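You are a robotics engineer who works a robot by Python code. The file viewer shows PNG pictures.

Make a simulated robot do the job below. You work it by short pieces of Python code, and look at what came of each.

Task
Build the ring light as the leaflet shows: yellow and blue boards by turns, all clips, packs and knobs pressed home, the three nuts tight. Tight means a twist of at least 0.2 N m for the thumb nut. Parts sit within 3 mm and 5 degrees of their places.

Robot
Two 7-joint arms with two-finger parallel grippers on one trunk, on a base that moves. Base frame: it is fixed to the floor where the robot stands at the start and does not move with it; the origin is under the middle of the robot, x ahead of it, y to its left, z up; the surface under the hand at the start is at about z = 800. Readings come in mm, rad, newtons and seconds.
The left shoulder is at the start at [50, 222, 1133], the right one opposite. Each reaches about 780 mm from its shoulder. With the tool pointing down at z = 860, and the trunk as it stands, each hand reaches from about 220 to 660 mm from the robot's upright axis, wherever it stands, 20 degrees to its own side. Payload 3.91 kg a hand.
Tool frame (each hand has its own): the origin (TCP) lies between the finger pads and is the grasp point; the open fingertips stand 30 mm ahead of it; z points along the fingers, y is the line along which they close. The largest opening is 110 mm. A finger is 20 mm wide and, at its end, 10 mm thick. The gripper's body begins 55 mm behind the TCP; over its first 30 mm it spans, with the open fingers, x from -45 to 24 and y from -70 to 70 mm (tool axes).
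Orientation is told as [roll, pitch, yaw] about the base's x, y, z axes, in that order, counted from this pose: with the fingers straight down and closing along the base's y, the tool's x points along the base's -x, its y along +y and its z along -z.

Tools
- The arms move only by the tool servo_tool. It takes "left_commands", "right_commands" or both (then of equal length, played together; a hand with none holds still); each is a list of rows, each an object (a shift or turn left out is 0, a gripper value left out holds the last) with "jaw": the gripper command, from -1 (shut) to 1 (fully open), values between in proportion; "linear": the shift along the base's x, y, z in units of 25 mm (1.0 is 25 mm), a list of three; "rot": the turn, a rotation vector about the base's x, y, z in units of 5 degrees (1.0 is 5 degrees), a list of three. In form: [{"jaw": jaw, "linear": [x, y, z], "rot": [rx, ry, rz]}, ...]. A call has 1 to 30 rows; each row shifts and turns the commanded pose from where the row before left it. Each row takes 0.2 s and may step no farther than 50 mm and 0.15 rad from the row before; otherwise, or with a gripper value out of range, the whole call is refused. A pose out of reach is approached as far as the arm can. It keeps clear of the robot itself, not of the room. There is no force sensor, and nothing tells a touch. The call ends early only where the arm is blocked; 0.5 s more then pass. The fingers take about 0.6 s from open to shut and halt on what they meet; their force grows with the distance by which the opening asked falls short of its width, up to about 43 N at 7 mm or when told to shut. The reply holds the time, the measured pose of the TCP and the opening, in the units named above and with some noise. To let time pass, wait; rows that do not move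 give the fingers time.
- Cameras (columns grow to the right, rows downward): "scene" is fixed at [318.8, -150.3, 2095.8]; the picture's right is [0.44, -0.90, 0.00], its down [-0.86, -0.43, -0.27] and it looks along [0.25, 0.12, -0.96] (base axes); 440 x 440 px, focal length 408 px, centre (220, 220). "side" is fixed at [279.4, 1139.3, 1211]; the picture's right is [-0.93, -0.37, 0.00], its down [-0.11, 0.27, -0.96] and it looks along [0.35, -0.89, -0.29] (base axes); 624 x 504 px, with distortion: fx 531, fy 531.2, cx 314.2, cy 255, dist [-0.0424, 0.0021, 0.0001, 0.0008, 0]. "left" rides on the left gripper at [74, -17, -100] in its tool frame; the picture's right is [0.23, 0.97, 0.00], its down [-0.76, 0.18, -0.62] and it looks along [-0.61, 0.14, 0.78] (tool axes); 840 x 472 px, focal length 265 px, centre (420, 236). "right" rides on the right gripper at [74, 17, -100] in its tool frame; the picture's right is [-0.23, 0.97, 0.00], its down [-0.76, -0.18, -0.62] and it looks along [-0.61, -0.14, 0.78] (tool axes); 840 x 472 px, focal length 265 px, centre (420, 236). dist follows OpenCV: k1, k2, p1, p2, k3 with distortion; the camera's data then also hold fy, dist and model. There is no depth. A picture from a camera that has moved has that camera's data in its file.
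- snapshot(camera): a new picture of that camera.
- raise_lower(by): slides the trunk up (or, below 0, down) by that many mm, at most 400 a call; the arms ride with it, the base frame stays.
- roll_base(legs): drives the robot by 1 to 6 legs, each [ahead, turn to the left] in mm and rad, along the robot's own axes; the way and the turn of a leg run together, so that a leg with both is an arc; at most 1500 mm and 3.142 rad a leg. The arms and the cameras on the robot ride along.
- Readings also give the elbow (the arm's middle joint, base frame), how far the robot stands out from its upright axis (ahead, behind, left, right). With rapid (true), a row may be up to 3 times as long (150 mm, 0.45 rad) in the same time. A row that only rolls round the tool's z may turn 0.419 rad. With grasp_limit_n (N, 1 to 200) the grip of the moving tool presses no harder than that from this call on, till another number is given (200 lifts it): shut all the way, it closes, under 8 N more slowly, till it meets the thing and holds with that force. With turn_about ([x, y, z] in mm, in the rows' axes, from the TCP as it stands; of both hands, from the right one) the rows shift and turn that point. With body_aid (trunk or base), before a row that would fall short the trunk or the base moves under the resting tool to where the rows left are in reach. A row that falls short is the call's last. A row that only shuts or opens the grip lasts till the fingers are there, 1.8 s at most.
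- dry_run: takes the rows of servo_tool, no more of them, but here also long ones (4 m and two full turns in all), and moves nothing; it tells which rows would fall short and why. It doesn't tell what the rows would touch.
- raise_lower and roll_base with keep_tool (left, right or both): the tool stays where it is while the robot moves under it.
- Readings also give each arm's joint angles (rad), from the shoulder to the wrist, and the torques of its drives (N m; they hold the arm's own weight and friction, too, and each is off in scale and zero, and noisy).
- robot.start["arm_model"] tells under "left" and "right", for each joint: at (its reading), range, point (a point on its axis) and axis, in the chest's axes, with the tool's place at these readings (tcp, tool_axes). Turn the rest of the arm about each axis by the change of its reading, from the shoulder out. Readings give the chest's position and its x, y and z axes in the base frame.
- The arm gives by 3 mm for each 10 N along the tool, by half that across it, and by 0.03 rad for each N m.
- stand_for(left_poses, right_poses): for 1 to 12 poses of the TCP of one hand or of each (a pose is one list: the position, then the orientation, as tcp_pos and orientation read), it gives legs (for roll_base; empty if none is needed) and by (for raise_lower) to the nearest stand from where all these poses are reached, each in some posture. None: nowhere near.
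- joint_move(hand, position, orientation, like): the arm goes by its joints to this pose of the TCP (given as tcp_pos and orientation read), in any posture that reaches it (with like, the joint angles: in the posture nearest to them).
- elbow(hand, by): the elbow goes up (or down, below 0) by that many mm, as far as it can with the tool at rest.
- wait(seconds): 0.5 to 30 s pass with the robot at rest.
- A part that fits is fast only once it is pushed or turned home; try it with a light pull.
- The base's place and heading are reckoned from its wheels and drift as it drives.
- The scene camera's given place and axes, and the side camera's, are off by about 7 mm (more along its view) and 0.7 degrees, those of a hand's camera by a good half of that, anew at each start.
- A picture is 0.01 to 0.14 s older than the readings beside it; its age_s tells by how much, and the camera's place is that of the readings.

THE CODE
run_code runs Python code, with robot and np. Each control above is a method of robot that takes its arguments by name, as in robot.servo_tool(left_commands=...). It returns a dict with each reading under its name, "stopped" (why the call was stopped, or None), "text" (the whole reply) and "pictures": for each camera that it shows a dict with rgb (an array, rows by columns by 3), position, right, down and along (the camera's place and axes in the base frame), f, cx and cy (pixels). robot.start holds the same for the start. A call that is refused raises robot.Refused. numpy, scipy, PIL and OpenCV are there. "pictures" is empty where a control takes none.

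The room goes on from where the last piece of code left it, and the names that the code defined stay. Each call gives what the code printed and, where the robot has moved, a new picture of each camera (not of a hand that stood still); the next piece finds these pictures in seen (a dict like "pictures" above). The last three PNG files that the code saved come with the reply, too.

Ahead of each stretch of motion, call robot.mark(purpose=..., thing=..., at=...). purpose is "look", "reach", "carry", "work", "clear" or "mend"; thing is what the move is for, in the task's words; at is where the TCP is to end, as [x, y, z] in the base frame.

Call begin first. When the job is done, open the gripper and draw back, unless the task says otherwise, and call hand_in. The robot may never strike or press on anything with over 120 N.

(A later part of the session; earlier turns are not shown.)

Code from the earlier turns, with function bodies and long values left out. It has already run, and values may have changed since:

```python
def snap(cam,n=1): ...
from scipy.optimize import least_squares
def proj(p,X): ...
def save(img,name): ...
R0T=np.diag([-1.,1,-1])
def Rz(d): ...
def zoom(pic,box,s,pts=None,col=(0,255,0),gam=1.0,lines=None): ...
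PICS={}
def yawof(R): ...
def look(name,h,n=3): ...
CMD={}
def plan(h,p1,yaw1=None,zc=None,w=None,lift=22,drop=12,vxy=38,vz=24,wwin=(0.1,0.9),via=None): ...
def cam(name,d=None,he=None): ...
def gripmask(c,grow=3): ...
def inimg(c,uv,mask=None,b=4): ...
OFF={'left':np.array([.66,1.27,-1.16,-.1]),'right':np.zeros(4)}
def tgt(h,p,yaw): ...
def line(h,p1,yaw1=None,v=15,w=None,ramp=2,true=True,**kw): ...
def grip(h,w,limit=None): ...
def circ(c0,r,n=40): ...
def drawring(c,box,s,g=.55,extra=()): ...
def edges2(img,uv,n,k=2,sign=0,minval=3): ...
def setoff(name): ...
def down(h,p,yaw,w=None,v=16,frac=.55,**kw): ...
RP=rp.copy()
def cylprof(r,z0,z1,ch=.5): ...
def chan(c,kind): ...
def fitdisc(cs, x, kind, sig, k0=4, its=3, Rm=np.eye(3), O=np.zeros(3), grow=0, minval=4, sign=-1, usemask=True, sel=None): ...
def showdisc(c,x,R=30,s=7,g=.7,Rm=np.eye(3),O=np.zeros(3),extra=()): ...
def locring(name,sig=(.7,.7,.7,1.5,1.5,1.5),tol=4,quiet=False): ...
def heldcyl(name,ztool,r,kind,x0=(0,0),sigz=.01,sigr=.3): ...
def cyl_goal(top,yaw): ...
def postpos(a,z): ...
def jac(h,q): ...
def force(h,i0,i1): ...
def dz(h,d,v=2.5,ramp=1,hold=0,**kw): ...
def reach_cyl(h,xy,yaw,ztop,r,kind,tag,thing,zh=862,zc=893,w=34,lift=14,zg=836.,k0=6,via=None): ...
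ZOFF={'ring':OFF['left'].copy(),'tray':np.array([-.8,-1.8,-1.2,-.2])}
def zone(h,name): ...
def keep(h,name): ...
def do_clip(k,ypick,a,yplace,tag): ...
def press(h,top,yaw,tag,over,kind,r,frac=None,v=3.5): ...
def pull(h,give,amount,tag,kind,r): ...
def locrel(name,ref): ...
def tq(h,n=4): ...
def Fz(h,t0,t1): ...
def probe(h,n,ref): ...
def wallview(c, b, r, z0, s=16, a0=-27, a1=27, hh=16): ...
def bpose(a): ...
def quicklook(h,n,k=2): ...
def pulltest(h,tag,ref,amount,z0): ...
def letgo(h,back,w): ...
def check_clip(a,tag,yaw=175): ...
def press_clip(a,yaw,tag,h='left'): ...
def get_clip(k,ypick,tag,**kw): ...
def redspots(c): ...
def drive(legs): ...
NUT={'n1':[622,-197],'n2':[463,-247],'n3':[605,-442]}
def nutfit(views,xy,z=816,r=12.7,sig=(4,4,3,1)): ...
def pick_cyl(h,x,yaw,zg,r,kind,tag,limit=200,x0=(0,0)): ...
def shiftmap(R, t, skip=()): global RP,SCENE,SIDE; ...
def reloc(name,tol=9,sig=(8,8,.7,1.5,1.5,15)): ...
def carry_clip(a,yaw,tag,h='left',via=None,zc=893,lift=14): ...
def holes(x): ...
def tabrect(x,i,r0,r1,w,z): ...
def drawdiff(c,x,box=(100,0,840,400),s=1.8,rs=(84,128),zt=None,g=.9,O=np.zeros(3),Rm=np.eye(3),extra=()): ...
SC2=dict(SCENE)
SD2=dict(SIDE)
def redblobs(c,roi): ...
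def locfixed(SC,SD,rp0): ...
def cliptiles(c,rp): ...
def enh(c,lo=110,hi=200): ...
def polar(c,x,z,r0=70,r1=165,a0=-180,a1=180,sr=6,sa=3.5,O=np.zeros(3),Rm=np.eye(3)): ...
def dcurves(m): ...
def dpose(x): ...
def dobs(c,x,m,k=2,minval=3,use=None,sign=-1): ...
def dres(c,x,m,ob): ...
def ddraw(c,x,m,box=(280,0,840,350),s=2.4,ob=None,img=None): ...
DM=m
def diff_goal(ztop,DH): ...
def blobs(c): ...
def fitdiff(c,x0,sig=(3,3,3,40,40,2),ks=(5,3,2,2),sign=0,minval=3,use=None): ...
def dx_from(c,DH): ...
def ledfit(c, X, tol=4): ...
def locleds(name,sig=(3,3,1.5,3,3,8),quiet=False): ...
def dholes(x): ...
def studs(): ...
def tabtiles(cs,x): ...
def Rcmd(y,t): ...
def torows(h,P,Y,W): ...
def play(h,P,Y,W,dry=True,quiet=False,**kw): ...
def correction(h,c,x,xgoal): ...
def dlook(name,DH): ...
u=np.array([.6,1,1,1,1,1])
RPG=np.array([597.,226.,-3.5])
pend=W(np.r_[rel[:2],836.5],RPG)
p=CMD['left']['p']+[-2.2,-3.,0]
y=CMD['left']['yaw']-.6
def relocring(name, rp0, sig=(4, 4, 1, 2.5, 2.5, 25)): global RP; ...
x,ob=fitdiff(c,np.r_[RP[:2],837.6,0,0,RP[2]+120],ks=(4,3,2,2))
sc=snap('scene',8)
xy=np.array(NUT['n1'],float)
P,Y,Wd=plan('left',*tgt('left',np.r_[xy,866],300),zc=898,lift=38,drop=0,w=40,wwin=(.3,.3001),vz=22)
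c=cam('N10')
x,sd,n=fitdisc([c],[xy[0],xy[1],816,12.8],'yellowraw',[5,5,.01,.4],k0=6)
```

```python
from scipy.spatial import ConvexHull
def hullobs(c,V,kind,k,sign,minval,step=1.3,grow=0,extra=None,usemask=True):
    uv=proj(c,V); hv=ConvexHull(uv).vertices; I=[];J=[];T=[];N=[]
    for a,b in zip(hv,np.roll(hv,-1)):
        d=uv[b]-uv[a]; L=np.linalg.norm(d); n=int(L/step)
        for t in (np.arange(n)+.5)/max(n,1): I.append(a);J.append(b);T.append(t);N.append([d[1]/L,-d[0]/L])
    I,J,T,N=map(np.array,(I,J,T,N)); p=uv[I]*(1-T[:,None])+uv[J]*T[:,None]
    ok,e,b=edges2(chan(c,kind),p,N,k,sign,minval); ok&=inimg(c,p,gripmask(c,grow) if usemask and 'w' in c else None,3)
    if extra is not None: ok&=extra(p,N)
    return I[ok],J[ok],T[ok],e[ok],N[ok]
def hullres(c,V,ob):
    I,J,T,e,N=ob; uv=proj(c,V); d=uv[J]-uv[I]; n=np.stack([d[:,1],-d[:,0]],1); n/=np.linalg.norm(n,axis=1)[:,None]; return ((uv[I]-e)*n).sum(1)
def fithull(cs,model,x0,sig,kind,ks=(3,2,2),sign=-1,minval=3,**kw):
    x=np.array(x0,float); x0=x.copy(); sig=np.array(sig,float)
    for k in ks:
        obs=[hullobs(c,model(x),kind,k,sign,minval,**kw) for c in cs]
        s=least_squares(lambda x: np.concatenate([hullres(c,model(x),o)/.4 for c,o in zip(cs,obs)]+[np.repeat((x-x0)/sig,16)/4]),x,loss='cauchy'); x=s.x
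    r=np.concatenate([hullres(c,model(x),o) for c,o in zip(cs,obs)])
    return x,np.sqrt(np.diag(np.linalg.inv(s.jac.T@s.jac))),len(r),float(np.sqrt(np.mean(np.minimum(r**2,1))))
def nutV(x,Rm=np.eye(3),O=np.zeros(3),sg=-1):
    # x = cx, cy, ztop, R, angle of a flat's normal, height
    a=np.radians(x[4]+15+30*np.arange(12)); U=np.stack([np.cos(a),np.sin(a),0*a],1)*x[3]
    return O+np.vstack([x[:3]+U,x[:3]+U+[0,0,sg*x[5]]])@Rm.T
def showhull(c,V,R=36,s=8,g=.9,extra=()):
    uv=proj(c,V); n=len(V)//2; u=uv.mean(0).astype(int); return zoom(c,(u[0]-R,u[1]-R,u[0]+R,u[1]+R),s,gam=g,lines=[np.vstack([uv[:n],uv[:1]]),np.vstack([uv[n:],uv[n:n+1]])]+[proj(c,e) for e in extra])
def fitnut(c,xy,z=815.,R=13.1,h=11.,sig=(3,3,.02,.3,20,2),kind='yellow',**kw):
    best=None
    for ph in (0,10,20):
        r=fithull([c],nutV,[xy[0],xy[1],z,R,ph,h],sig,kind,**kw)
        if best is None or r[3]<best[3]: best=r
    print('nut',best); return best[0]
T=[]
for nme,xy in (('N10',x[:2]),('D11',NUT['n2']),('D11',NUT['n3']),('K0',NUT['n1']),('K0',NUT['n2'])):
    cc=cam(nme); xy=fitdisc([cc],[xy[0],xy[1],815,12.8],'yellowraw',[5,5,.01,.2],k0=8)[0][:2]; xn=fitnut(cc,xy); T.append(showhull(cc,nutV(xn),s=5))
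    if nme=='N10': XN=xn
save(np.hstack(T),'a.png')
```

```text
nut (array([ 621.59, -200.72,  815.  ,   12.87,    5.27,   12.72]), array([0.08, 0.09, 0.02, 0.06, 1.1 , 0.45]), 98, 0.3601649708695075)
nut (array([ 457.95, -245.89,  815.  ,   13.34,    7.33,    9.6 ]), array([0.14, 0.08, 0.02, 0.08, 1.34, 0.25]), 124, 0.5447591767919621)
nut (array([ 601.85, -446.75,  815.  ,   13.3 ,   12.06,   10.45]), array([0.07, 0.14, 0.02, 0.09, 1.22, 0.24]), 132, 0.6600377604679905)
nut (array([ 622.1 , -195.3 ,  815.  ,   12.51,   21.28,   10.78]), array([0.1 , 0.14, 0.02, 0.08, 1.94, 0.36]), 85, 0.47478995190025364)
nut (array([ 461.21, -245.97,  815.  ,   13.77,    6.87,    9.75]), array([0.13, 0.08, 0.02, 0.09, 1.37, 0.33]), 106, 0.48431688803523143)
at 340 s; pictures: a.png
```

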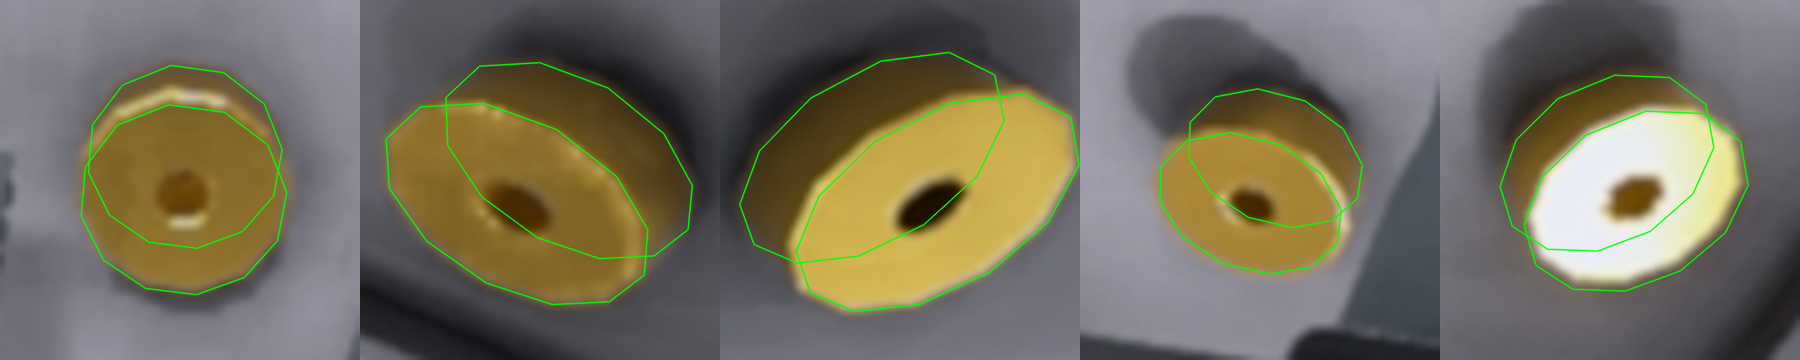

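```python
rows=[]
for kind,sg in (('yellowraw',-1),('rgb',0)):
    T=[]
    for nme,xy in (('N10',x[:2]),('D11',NUT['n2']),('D11',NUT['n3']),('K0',NUT['n1']),('D10',NUT['n3'])):
        cc=cam(nme); xy=fitdisc([cc],[xy[0],xy[1],814,12.8],'yellowraw',[5,5,.01,.2],k0=8)[0][:2]; xn=fitnut(cc,xy,z=814.,R=13.3,h=10.,sig=(3,3,.02,.3,20,.5),kind=kind,sign=sg,ks=(2,1.5,1.5),minval=2); T.append(showhull(cc,nutV(xn),s=5))
        if nme=='N10' and kind=='yellowraw': XN=xn
    rows.append(np.hstack(T))
save(np.vstack(rows),'a.png')
```

```text
nut (array([ 621.39, -200.52,  814.  ,   13.13,    3.28,   10.54]), array([0.07, 0.07, 0.02, 0.06, 1.11, 0.36]), 98, 0.4236601578498826)
nut (array([ 456.81, -245.27,  814.  ,   13.22,    6.02,   10.39]), array([0.1 , 0.06, 0.02, 0.07, 1.08, 0.21]), 122, 0.387184002556877)
nut (array([ 601.91, -447.24,  814.  ,   13.35,   11.41,   10.17]), array([0.06, 0.1 , 0.02, 0.07, 0.96, 0.18]), 129, 0.4030155493125324)
nut (array([ 622.34, -194.52,  814.  ,   13.03,    4.82,   10.12]), array([0.1 , 0.12, 0.02, 0.1 , 1.51, 0.3 ]), 88, 0.3705100108078374)
nut (array([ 603.04, -445.75,  814.  ,   13.29,   13.08,    9.83]), array([0.05, 0.1 , 0.02, 0.06, 1.04, 0.23]), 107, 0.3672195676618902)
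nut (array([ 621.49, -200.54,  814.  ,   13.14,    4.4 ,   11.45]), array([0.07, 0.08, 0.02, 0.06, 1.04, 0.43]), 93, 0.3700707860190676)
nut (array([ 456.59, -245.25,  814.  ,   13.38,    5.79,   11.15]), array([0.09, 0.05, 0.02, 0.05, 0.88, 0.16]), 123, 0.354166169423841)
nut (array([ 601.86, -447.39,  814.  ,   13.65,    9.8 ,   10.69]), array([0.04, 0.08, 0.02, 0.05, 0.73, 0.14]), 134, 0.4006078078976603)
nut (array([ 622.64, -194.66,  814.  ,   12.79,    5.58,   10.89]), array([0.08, 0.11, 0.02, 0.07, 1.34, 0.26]), 86, 0.36186817283013584)
nut (array([ 603.04, -445.91,  814.  ,   13.46,   12.  ,   10.39]), array([0.05, 0.09, 0.02, 0.05, 0.87, 0.19]), 107, 0.2953053128598333)
at 340 s; pictures: a.png
```

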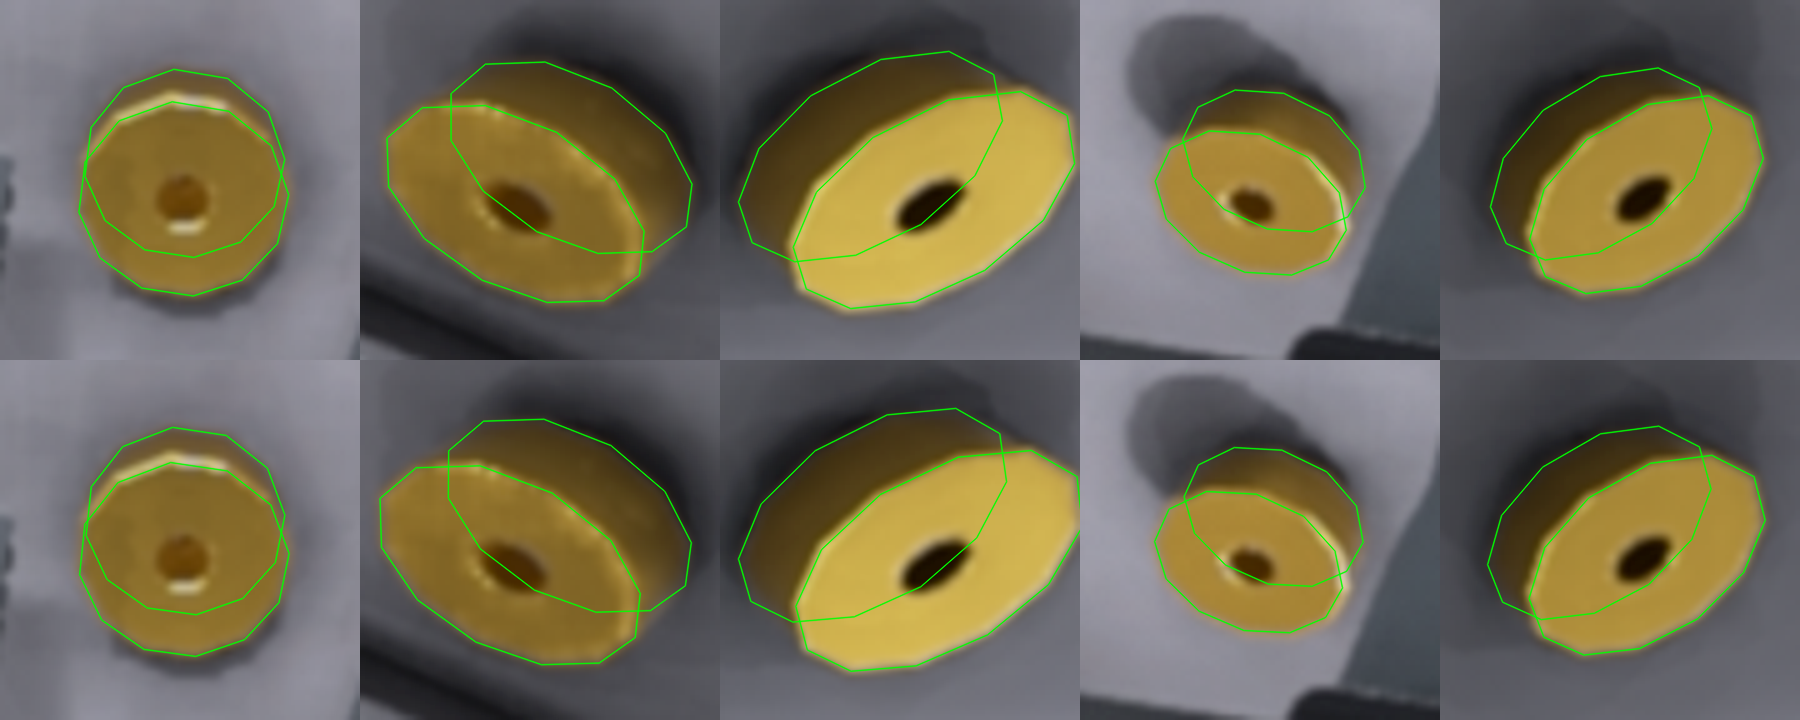

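```python
keep('left','tray')
c=cam('N10'); XN=fitnut(c,XN[:2],z=815.,R=13.3,h=10.,sig=(3,3,.02,.15,20,.5),kind='rgb',sign=0,ks=(2,1.5,1.5),minval=2)
down('left',[XN[0],XN[1],837.2],304.4,v=10); grip('left',0,limit=200); look('N11','left',8); c=cam('N11'); print(c['tcp'],c['w'])
def heldnut(name,x0,sig=(2,.4,.8,.1,4,.3),kind='rgb',sign=0):
    c=cam(name); m=lambda x: nutV(x,c['R'],c['tcp'],sg=1)
    r=fithull([c],m,x0,sig,kind,ks=(3,2,1.5),sign=sign,minval=2); print(name,'held nut',r[0],r[1],r[2:]); return r[0],m(r[0])
HN,V=heldnut('N11',[0,0,c['tcp'][2]-815,13.4,0,10]); save(showhull(c,V,R=45,s=10),'a.png')
```

```text
nut (array([ 621.16, -200.16,  815.  ,   13.08,    4.39,   11.27]), array([0.07, 0.08, 0.02, 0.06, 1.06, 0.41]), 93, 0.3799184668489954)
Traceback (most recent call last):
  File "code107", line 4, in <module>
    down('left',[XN[0],XN[1],837.2],304.4,v=10); grip('left',0,limit=200); look('N11','left',8); c=cam('N11'); print(c['tcp'],c['w'])
    ~~~~^^^^^^^^^^^^^^^^^^^^^^^^^^^^^^^^^^^^^^^
  File "code30", line 5, in down
    return play(h,P,y0+(y1-y0)*u,np.full(n,JAW[h] if w is None else w),**kw)
  File "code96", line 14, in play
    if 'every row is in reach' not in t: raise RuntimeError(t)
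                                         ^^^^^^^^^^^^^^^^^^^^^
RuntimeError: left hand would fall short: row 2 (row 2: joint 2, 7 at its end (1 is at the shoulder); short by 10.0 mm and 0.052 rad; another posture of the arm reaches the last pose; with body_aid the robot looks for a place from which the rows are in reach)
at 340 s; pictures: scene, side
```

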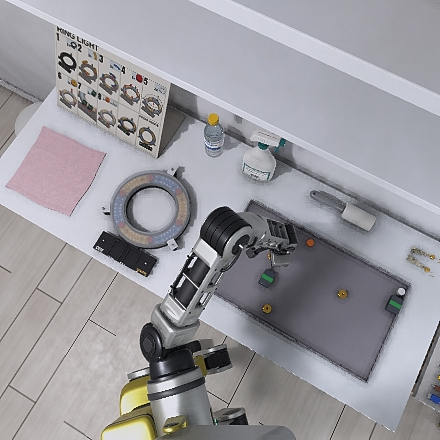

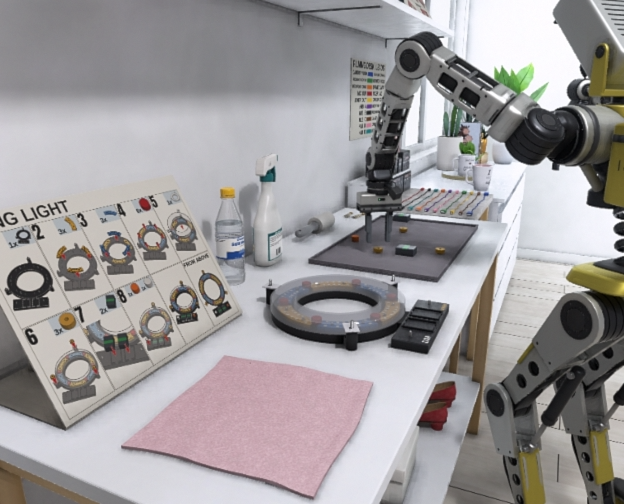

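```python
for yy in (300,298,274.4):
    try:
        down('left',[XN[0],XN[1],837.2],yy,v=10); break
    except RuntimeError as e:
        print(yy,e)
        if 'fall short' not in str(e): raise
grip('left',0,limit=200); look('N11','left',8); c=cam('N11'); print(c['tcp'],c['w'])
def heldnut(name,x0,sig=(2,.4,.8,.1,4,.3),kind='rgb',sign=0):
    c=cam(name); m=lambda x: nutV(x,c['R'],c['tcp'],sg=1)
    r=fithull([c],m,x0,sig,kind,ks=(3,2,1.5),sign=sign,minval=2); print(name,'held nut',r[0],r[1],r[2:]); return r[0],m(r[0])
HN,V=heldnut('N11',[0,0,c['tcp'][2]-815,13.4,0,10]); save(showhull(c,V,R=45,s=10),'a.png')
```

```text
left t=341.8 n=4 cmd [ 621.63 -195.43  837.95] 299.9 err [-0.73 -3.57 -0.55] mrad [-1.  8.  4.] w 39.7 q [-0.89  2.57 -0.09  1.76 -0.61  0.48  2.99] elb z 1276.2
left t=342.4 n=1 cmd [ 621.63 -195.43  837.95] 299.9 err [-0.73 -3.57 -0.65] mrad [-1.  8.  4.] w 24.7 q [-0.89  2.57 -0.09  1.76 -0.61  0.48  2.99] elb z 1276.2
N11 cam rel [ 73.53 -17.9  -99.74] rot dev mrad [-0.23 -0.46  0.83]
[ 620.68 -199.36  837.21] 24.7
N11 held nut [-1.05  0.42 21.99 13.39 -4.09 10.02] [0.37 0.11 0.6  0.08 1.01 0.26] (75, 0.3128216132270068)
at 342 s; pictures: scene, left, side, a.png
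```

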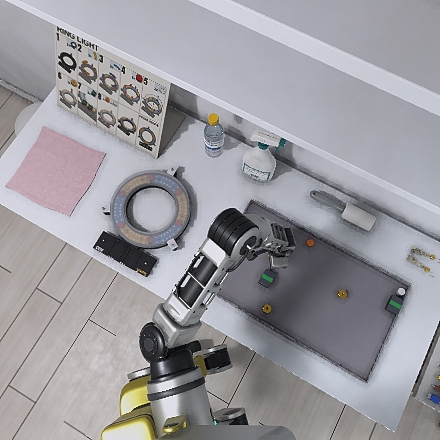

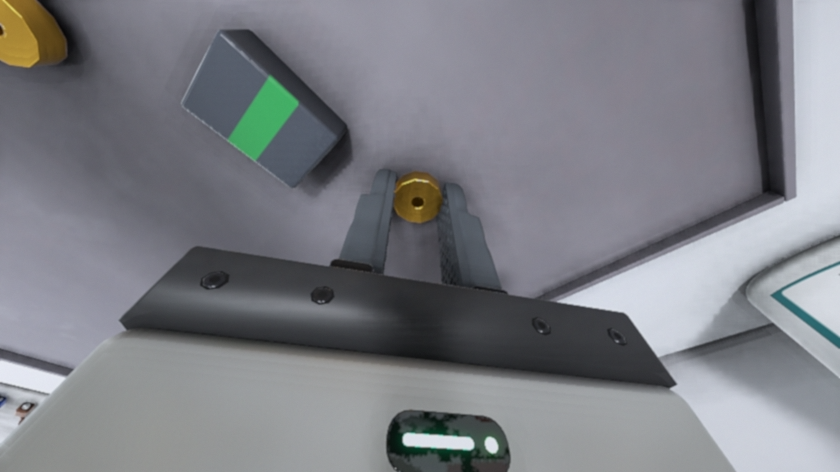

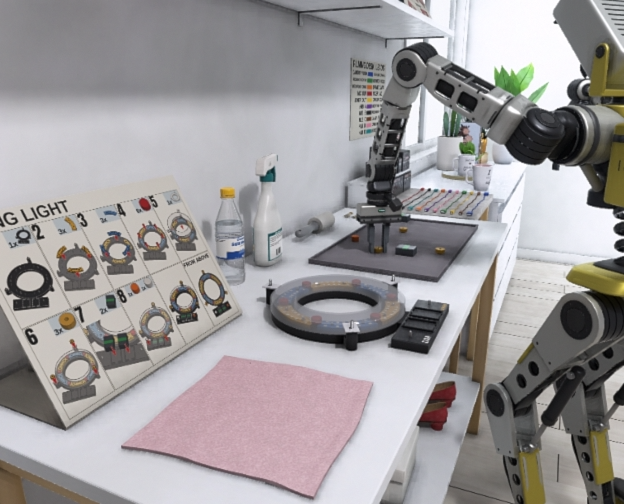

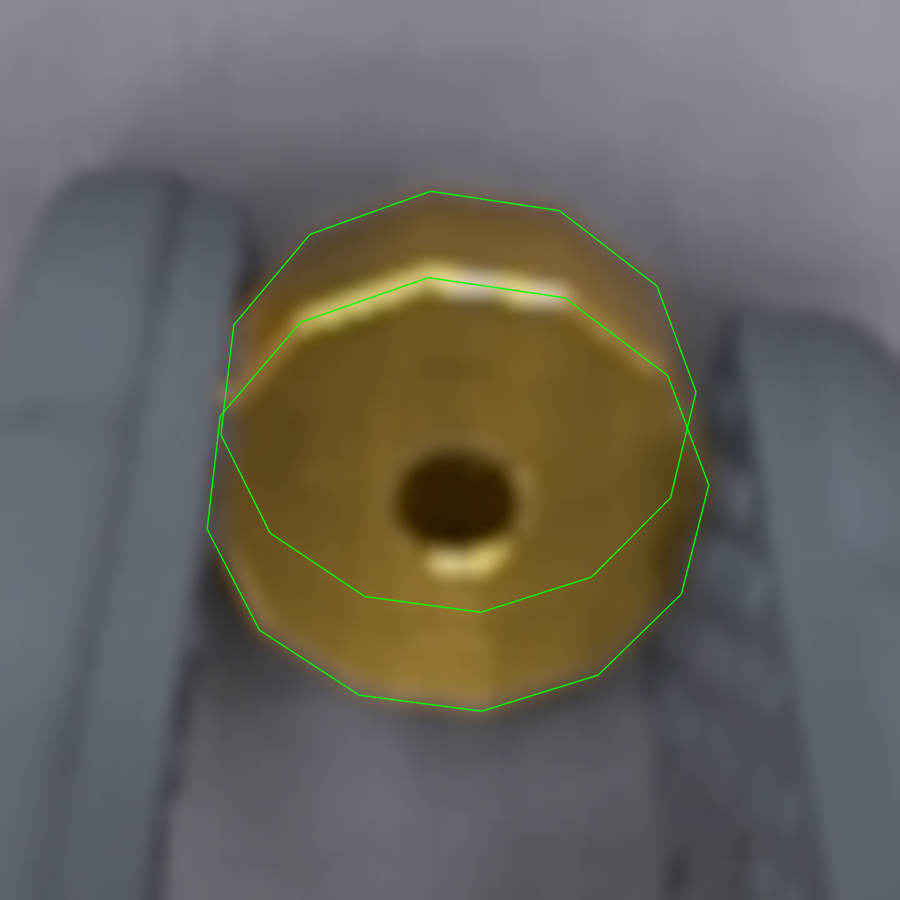

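```python
def nutgoal(S,zbot,yaw,HN): return np.r_[S[:2],zbot]-Rz(yaw)@R0T@np.array([HN[0],HN[1],HN[2]+11.])
ZOFF['ring']=np.array([0.,-3.7,-.3,.3]); zone('left','ring')
S=studs()[0]; p=nutgoal(S,849.5+23,356,HN); print(p)
robot.mark(purpose='carry',thing='thumb nut',at=[float(p[0]),float(p[1]),883.])
P,Y,Wd=plan('left',*tgt('left',p,356),zc=p[2]+.3,lift=22,drop=0); print(np.c_[P,Y][:5],len(P))
r=play('left',P,Y,Wd); print(r['left joints allow a turn about the tool\'s z of'])
look('N12','left',8); c=cam('N12'); save(zoom(c,(150,0,750,330),2.2,pts=proj(c,S[None])),'a.png')
```

```text
[525.84 354.52 905.49]
[[ 621.63 -195.43  849.26  299.95]
 [ 621.63 -195.43  871.87  299.95]
 [ 619.51 -183.13  894.48  301.19]
 [ 615.25 -158.52  905.79  303.66]
 [ 608.86 -121.61  905.79  307.38]] 19
left t=347.3 n=19 cmd [525.84 358.22 905.79] 355.7 err [-0.84 -4.32 -1.69] mrad [-2.  7.  7.] w 24.7 q [ 0.64  2.3  -2.    1.38 -0.41  0.83  2.34] elb z 1274.7
[5.76, -1.396]
N12 cam rel [  72.12  -17.19 -100.65] rot dev mrad [ 1.   -2.19  0.41]
at 347 s; pictures: scene, left, side, a.png
```

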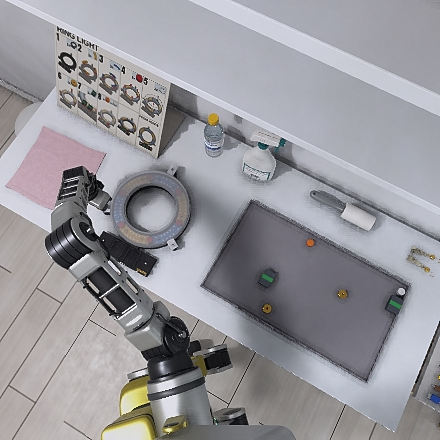

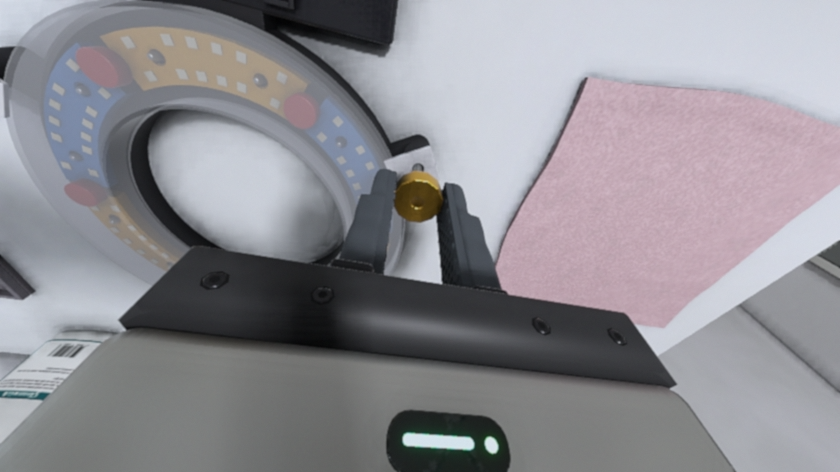

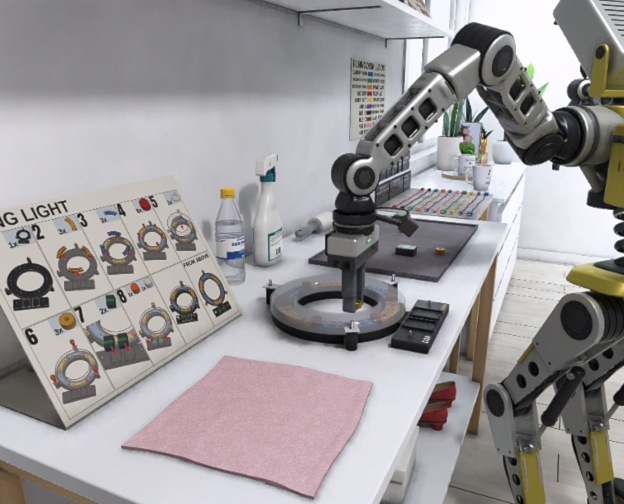

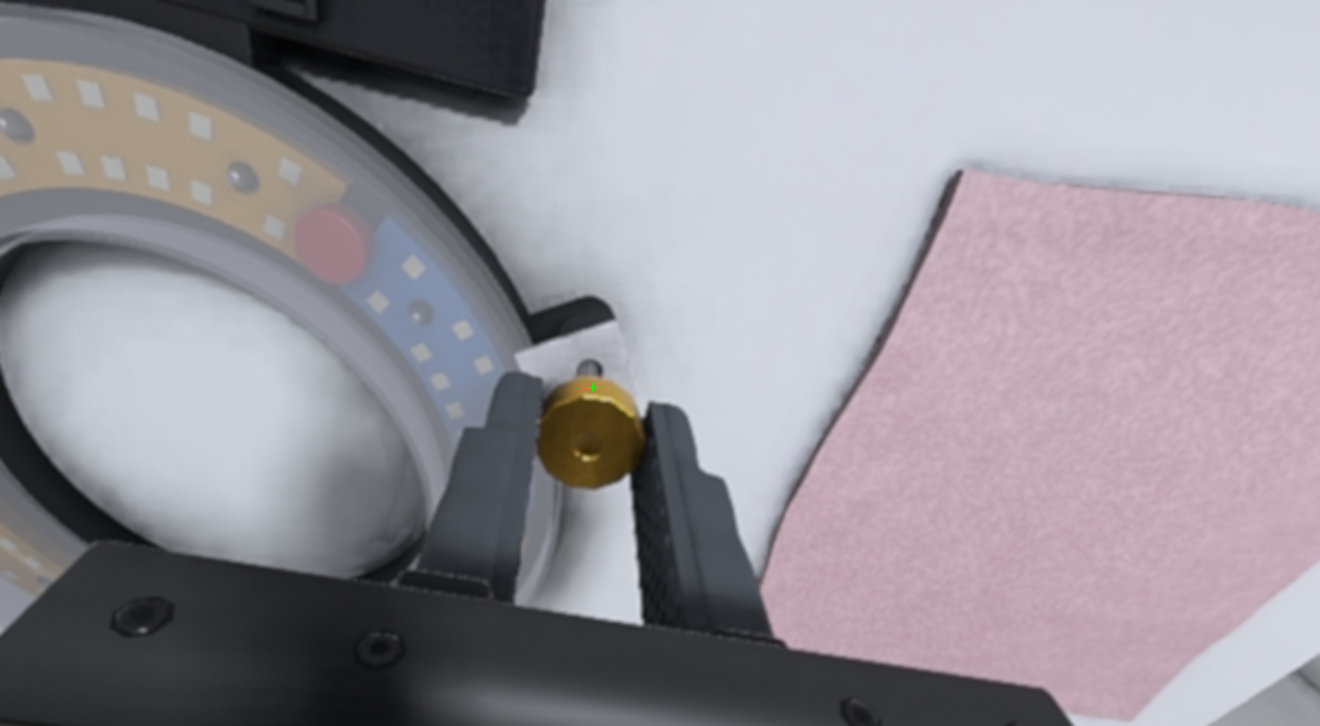

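```python
locring('N12',sig=(1.5,1.5,1,2,2,3),tol=5,quiet=True); c=locleds('N12',sig=(1.5,1.5,1,2,2,3))
HN,V=heldnut('N12',HN,sig=(2,.4,.3,.05,4,.1))
x,ob=fitdiff(c,np.r_[RP[:2],837.5,0,0,RP[2]+120],sig=(1,1,.5,2,2,.3),ks=(3,2,2)); print(dholes(x)-studs())
ex=[circ(np.r_[S[:2],z],r) for z,r in ((837.5,3),(848.5,3),(800.3,10.5))]+[circ(dholes(x)[0],4)]
save(np.hstack([showhull(c,V+[0,0,-20],R=36,s=9,extra=ex),zoom(c,np.r_[proj(c,V+[0,0,-20]).mean(0).astype(int)-36,proj(c,V+[0,0,-20]).mean(0).astype(int)+36],9)]),'a.png'); save(drawring(c,(0,0,520,300),2.5,g=1.),'b.png')
print(nutgoal(S,849.5+23,356,HN)-c['tcp'], yawof(c['R']))
```

```text
N12 leds 34 d [-0.66 -0.01 -0.16  3.67 -0.36  6.08] tcp [525.13 353.74 904.22]
  board -60 6 mean px [0.81 0.16] sd [0.82 0.23]
  board 180 12 mean px [-0.17 -0.52] sd [0.56 0.46]
  board -120 11 mean px [1.08 0.1 ] sd [0.93 0.29]
  board 120 5 mean px [-0.36  0.98] sd [0.15 0.09]
N12 held nut [-0.91  0.46 22.24 13.32 -4.24  9.99] [0.17 0.07 0.28 0.04 1.05 0.1 ] (74, 0.30523246505718876)
{'it': (47, 0.05, 0.9), 'tab0': (25, -0.05, 0.59), 'ot': (39, 0.08, 0.43), 'ob': (26, 0.01, 0.2), 'hole0': (17, -0.68, 0.6), 'ib': (49, 0.06, 0.22)}
diffuser [595.97 223.09 836.13  -1.84  -2.55 117.76] sd [0.05 0.1  0.18 1.25 1.09 0.06]
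[[ -0.04  -0.49 -13.78]
 [  1.2    1.44 -12.97]
 [  2.25  -0.6  -13.33]]
[0.84 0.73 1.53] -3.557961783721523
at 347 s; pictures: a.png, b.png
```

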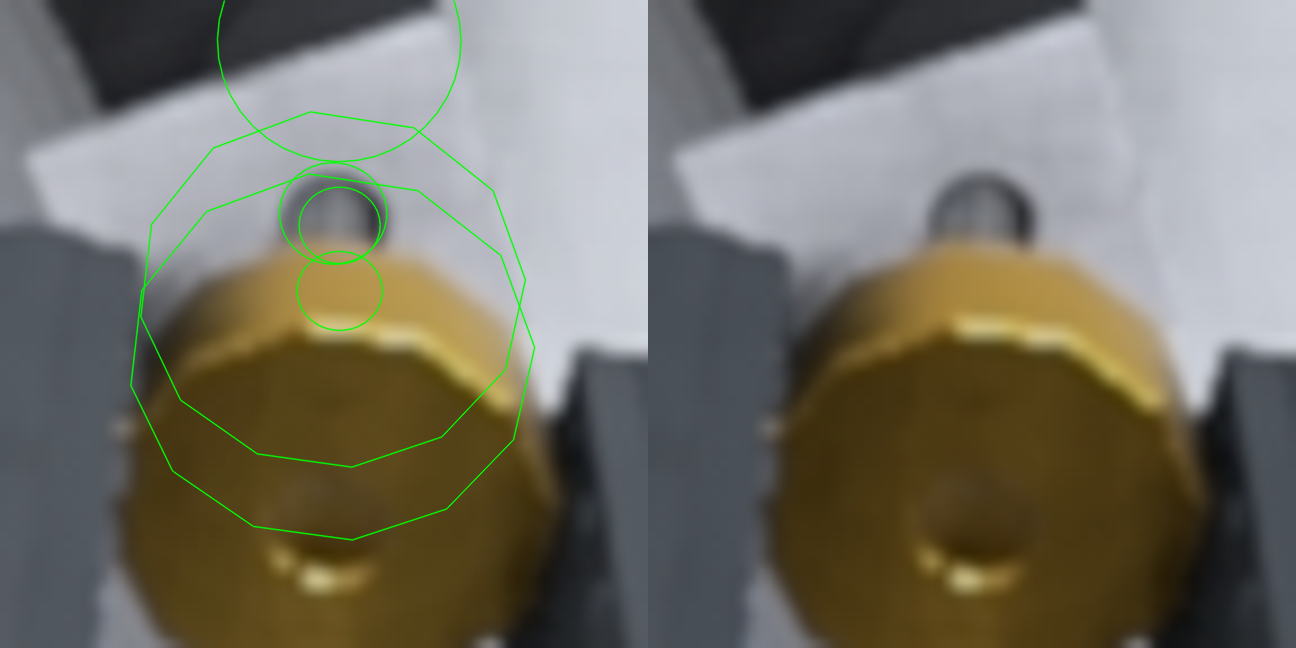

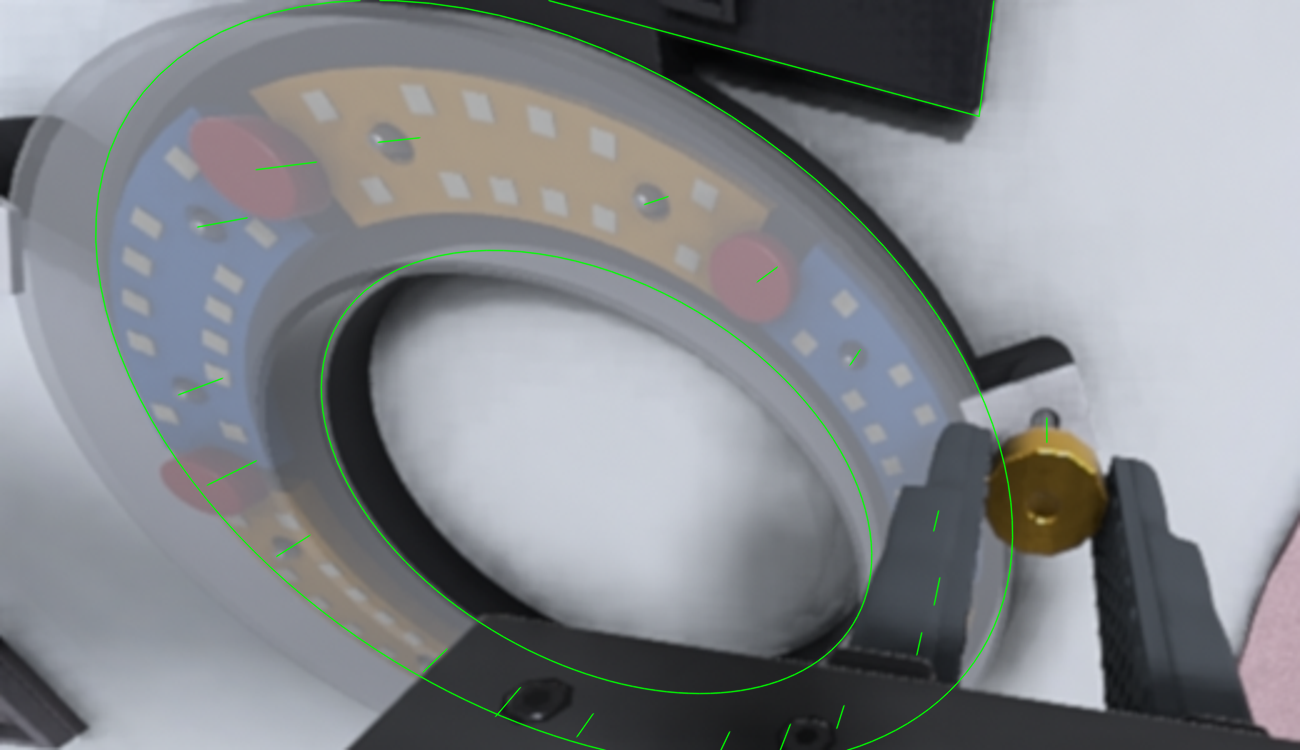

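```python
setoff('N12'); keep('left','ring')
SADJ=np.array([.15,-.15,0])
down('left',nutgoal(S+SADJ,849.5+2,380,HN),380,v=7,frac=.75)
def nlook(name,S,prev,held=True):
    global HN
    look(name,'left',8); PICS[name]['d']=np.zeros(6); locring(name,sig=(1.5,1.5,1,2,2,3),tol=5,quiet=True); c=locleds(name,sig=(1.5,1.5,1,2,2,3),quiet=True)
    HN,V=heldnut(name,HN,sig=(2,.4 if held else 2,.3,.05,4,.1)); nb=c['tcp']+c['R']@[HN[0],HN[1],HN[2]+11]
    print('tcp',c['tcp'],'d',PICS[name]['d'],'nut bottom vs stud tip',nb-S,'tilt',1000*c['R'][:2,2])
    return c,nb,V
c,nb,V=nlook('N13',S,'N12'); save(drawring(c,(0,0,520,300),2.5,g=1.),'b.png')
sd=snap('side',8); SD2['rgb']=sd['rgb']; u=proj(SD2,S[None])[0].astype(int); save(zoom(SD2,(u[0]-25,u[1]-25,u[0]+25,u[1]+20),14,lines=[proj(SD2,np.array([S,S-[0,0,12]]))]),'a.png')
```

```text
Traceback (most recent call last):
  File "code111", line 4, in <module>
    down('left',nutgoal(S+SADJ,849.5+2,380,HN),380,v=7,frac=.75)
    ~~~~^^^^^^^^^^^^^^^^^^^^^^^^^^^^^^^^^^^^^^^^^^^^^^^^^^^^^^^^
  File "code30", line 5, in down
    return play(h,P,y0+(y1-y0)*u,np.full(n,JAW[h] if w is None else w),**kw)
  File "code96", line 17, in play
    r=robot.servo_tool(**{h+'_commands':torows(h,P[sl],Y[sl],W[sl])},**kw)
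Refused: row 2 steps farther than a row can; nothing moved
at 347 s; pictures: scene, side
```

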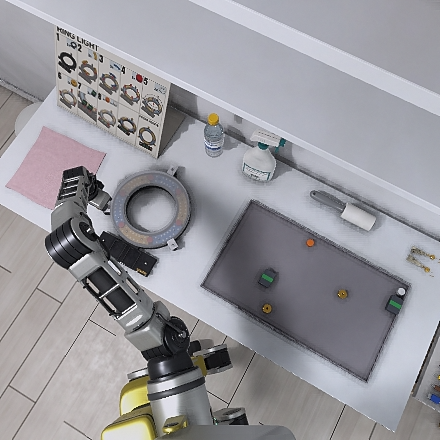

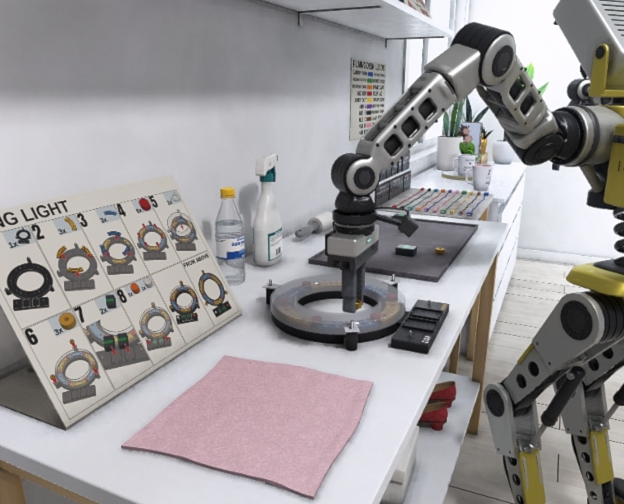

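```python
line('left',nutgoal(S+SADJ,849.5+2,380,HN),380,v=7)
def nlook(name,S,prev,held=True):
    global HN
    look(name,'left',8); PICS[name]['d']=np.zeros(6); locring(name,sig=(1.5,1.5,1,2,2,3),tol=5,quiet=True); c=locleds(name,sig=(1.5,1.5,1,2,2,3),quiet=True)
    HN,V=heldnut(name,HN,sig=(2,.4 if held else 2,.3,.05,4,.1)); nb=c['tcp']+c['R']@[HN[0],HN[1],HN[2]+11]
    print('tcp',c['tcp'],'d',PICS[name]['d'],'nut bottom vs stud tip',nb-S,'tilt',1000*c['R'][:2,2])
    return c,nb,V
c,nb,V=nlook('N13',S,'N12'); save(drawring(c,(0,0,520,300),2.5,g=1.),'b.png')
def sideview(S,n=8):
    sd=snap('side',n); SD2['rgb']=sd['rgb']; u=proj(SD2,S[None])[0].astype(int); return zoom(SD2,(u[0]-25,u[1]-25,u[0]+25,u[1]+20),14,lines=[proj(SD2,np.array([S,S-[0,0,12]]))])
save(sideview(S),'a.png')
```

```text
left t=348.6 n=4 cmd [527.07 358.46 886.31] 379.3 err [-3.37 -3.56 -0.71] mrad [-6.  1. 10.] w 24.7 q [ 0.6   2.24 -2.05  1.37 -0.29  0.77  2.68] elb z 1267.8
N13 cam rel [  71.94  -18.47 -100.29] rot dev mrad [-0.67 -2.07  2.02]
N13 held nut [-0.88  0.33 22.33 13.31 -5.63  9.96] [0.17 0.07 0.26 0.04 1.12 0.1 ] (74, 0.35319797267501707)
tcp [525.87 355.25 885.63] d [ 1.14  0.62 -0.12  0.34  0.12 -3.67] nut bottom vs stud tip [-0.34  0.83  2.81] tilt [-0.4  -4.72]
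at 349 s; pictures: scene, left, side, b.png, a.png
```

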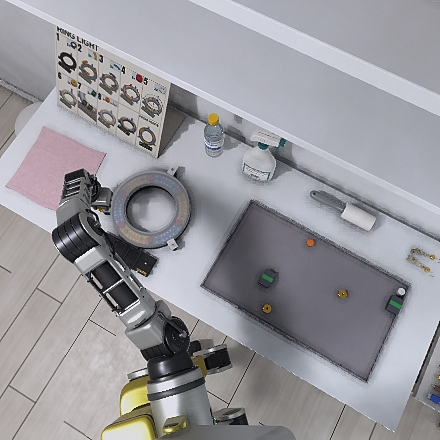

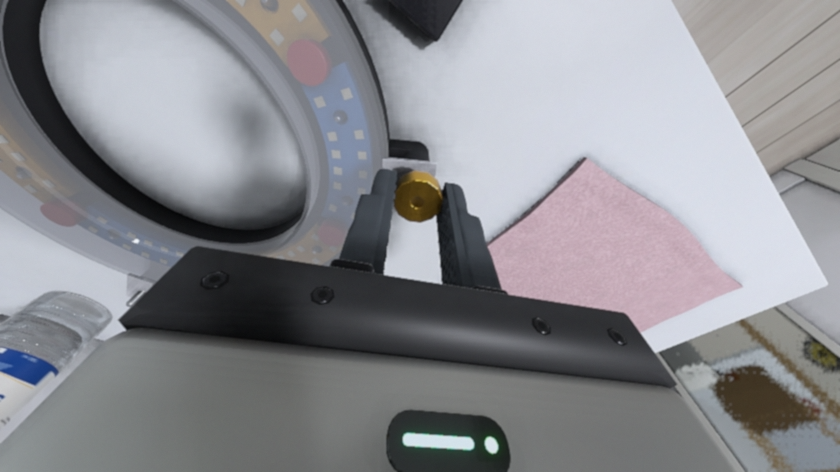

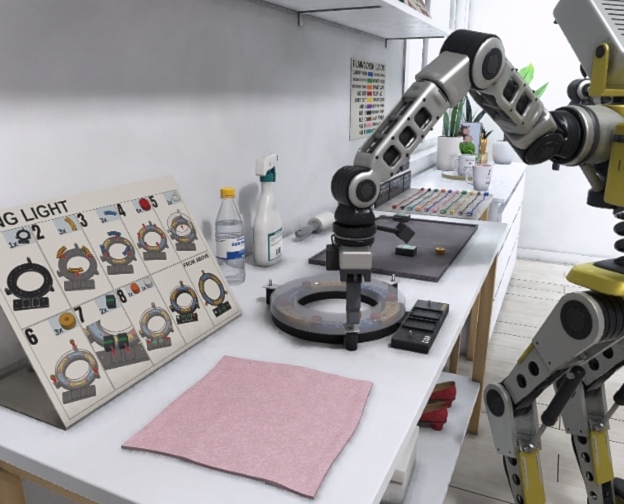

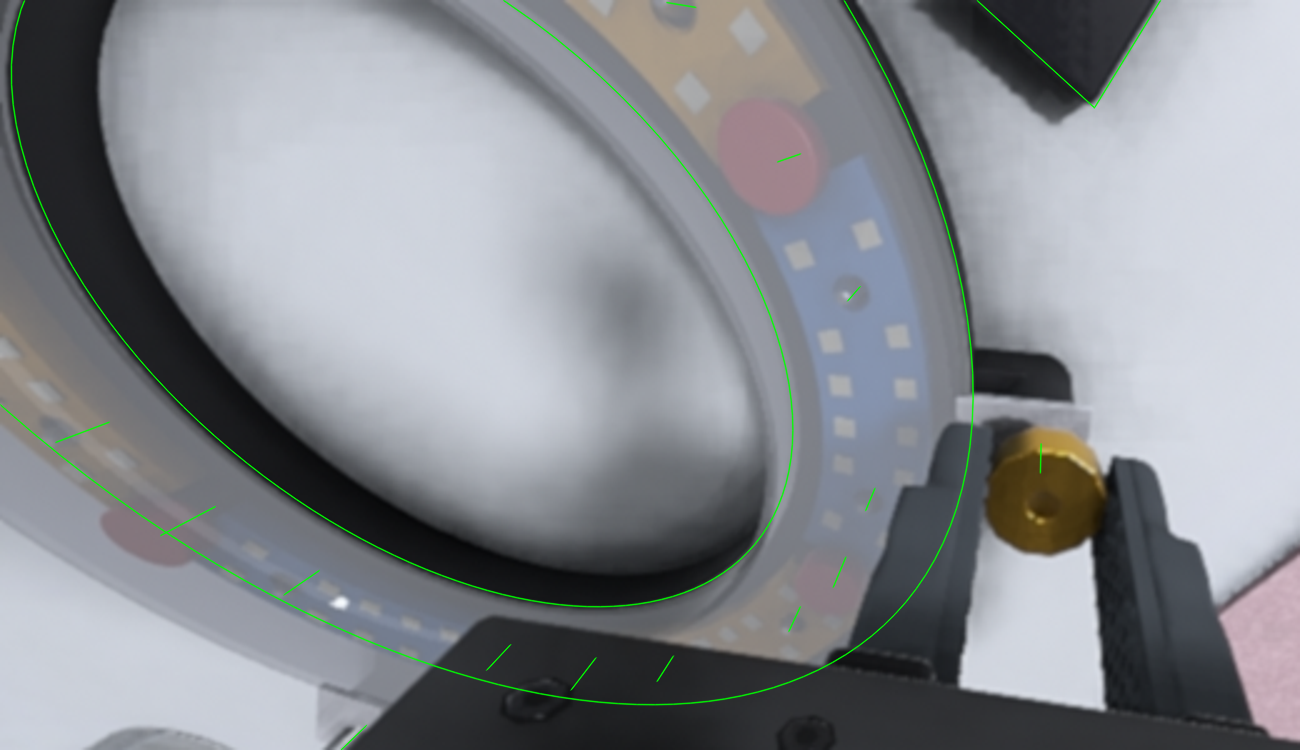

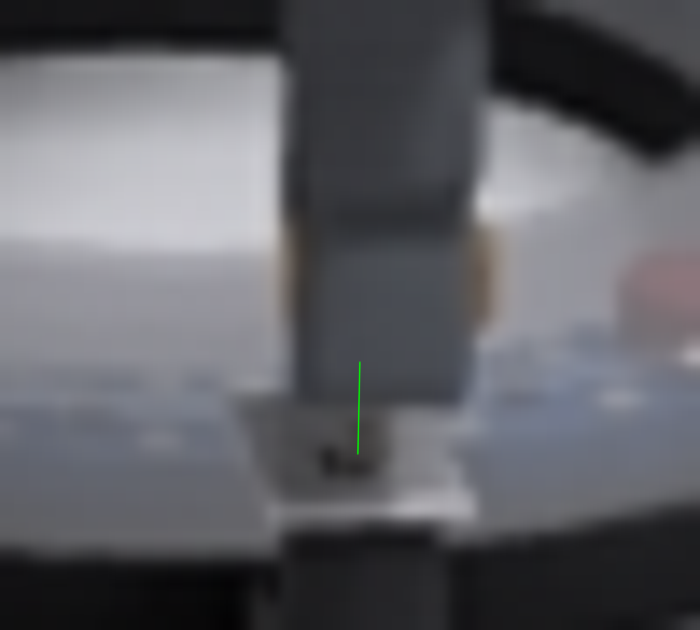

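```python
sd=snap('side',24); SD2['rgb']=sd['rgb']
def boxlines(c,xs,ys,zs):
    P=lambda x,y,z: c['tcp']+c['R']@np.array([x,y,z]); L=[]
    for z in zs: L.append(np.array([P(xs[0],ys[0],z),P(xs[1],ys[0],z),P(xs[1],ys[1],z),P(xs[0],ys[1],z),P(xs[0],ys[0],z)]))
    for x_ in xs:
        for y_ in ys: L.append(np.array([P(x_,y_,zs[0]),P(x_,y_,zs[1])]))
    return L
u=proj(SD2,S[None])[0].astype(int); box=(u[0]-22,u[1]-50,u[0]+22,u[1]+36)
L=boxlines(c,(-10,10),(13,23),(3,30))+[V[:12],V[12:]]+[circ(np.r_[S[:2],z],10.5) for z in (800.3,834.3)]+[tabrect(x,0,130,160,12,837.5)[[0,1,2,3,0]]]
save(np.hstack([zoom(SD2,box,11,gam=.6,lines=[proj(SD2,l) for l in L]),zoom(SD2,box,11,gam=.6)]),'a.png')
g=SD2['rgb'].astype(float)
for v in (u[1]-40,u[1]-20,u[1]-7,u[1]-5,u[1]+6,u[1]+8,u[1]+24,u[1]+26): print(v-u[1],np.round(g[v,u[0]-11:u[0]+14].mean(1)).astype(int))
print(proj(SD2,np.array([np.r_[S[:2],z] for z in (805,837,858,880)]))-u)
# hand camera: post and tab
ex=[circ(np.r_[S[:2],z],10.5) for z in (800.3,834.3)]+[tabrect(x,0,130,160,12,837.5)[[0,1,2,3,0]]]
uu=proj(c,S[None])[0].astype(int); save(np.hstack([zoom(c,(uu[0]-45,uu[1]-60,uu[0]+45,uu[1]+40),7,gam=.7,lines=[proj(c,l) for l in ex]),zoom(c,(uu[0]-45,uu[1]-60,uu[0]+45,uu[1]+40),7,gam=.7)]),'b.png')
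```

```text
-40 [ 81  46  45  46  47  47  37  23  22  18  18  20  21  22  41  49  39  22  21  16  19  58 124 144  85]
-20 [159 161 162 163 167 158  96  57  53  55  56  56  56  57  58  59  63  70  77  79  65  25  14  17  19]
-7 [169 169 168 168 169 162 110  63  58  66  70  74  76  78  79  79  78  79  83  88 100 134 153 154 152]
-5 [152 153 153 153 153 149 103  60  62  70  73  74  76  77  78  78  79  80  83  86  94 134 153 154 153]
6 [112 112 116 109  88  82  75  71  71  70  73  65  69  87 116 127 131 132 128 126 123 119 119 119 119]
8 [103 104 105 109  96  82  73  74  69  42  49  45  59  93 122 128 132 139 139 112 109 112 113 114 114]
24 [ 34  30  28  28  32  34  24  22  25  27  29  31  33  33  33  31  50 109 144 148 155 160 165 166 164]
26 [ 53  50  44  43  42  33  22  21  22  24  26  27  29  29  30  30  49 111 144 147 152 158 163 166 168]
[[  0.17  25.05]
 [  0.56   7.71]
 [  0.81  -3.88]
 [  1.08 -16.19]]
at 349 s; pictures: a.png, b.png
```

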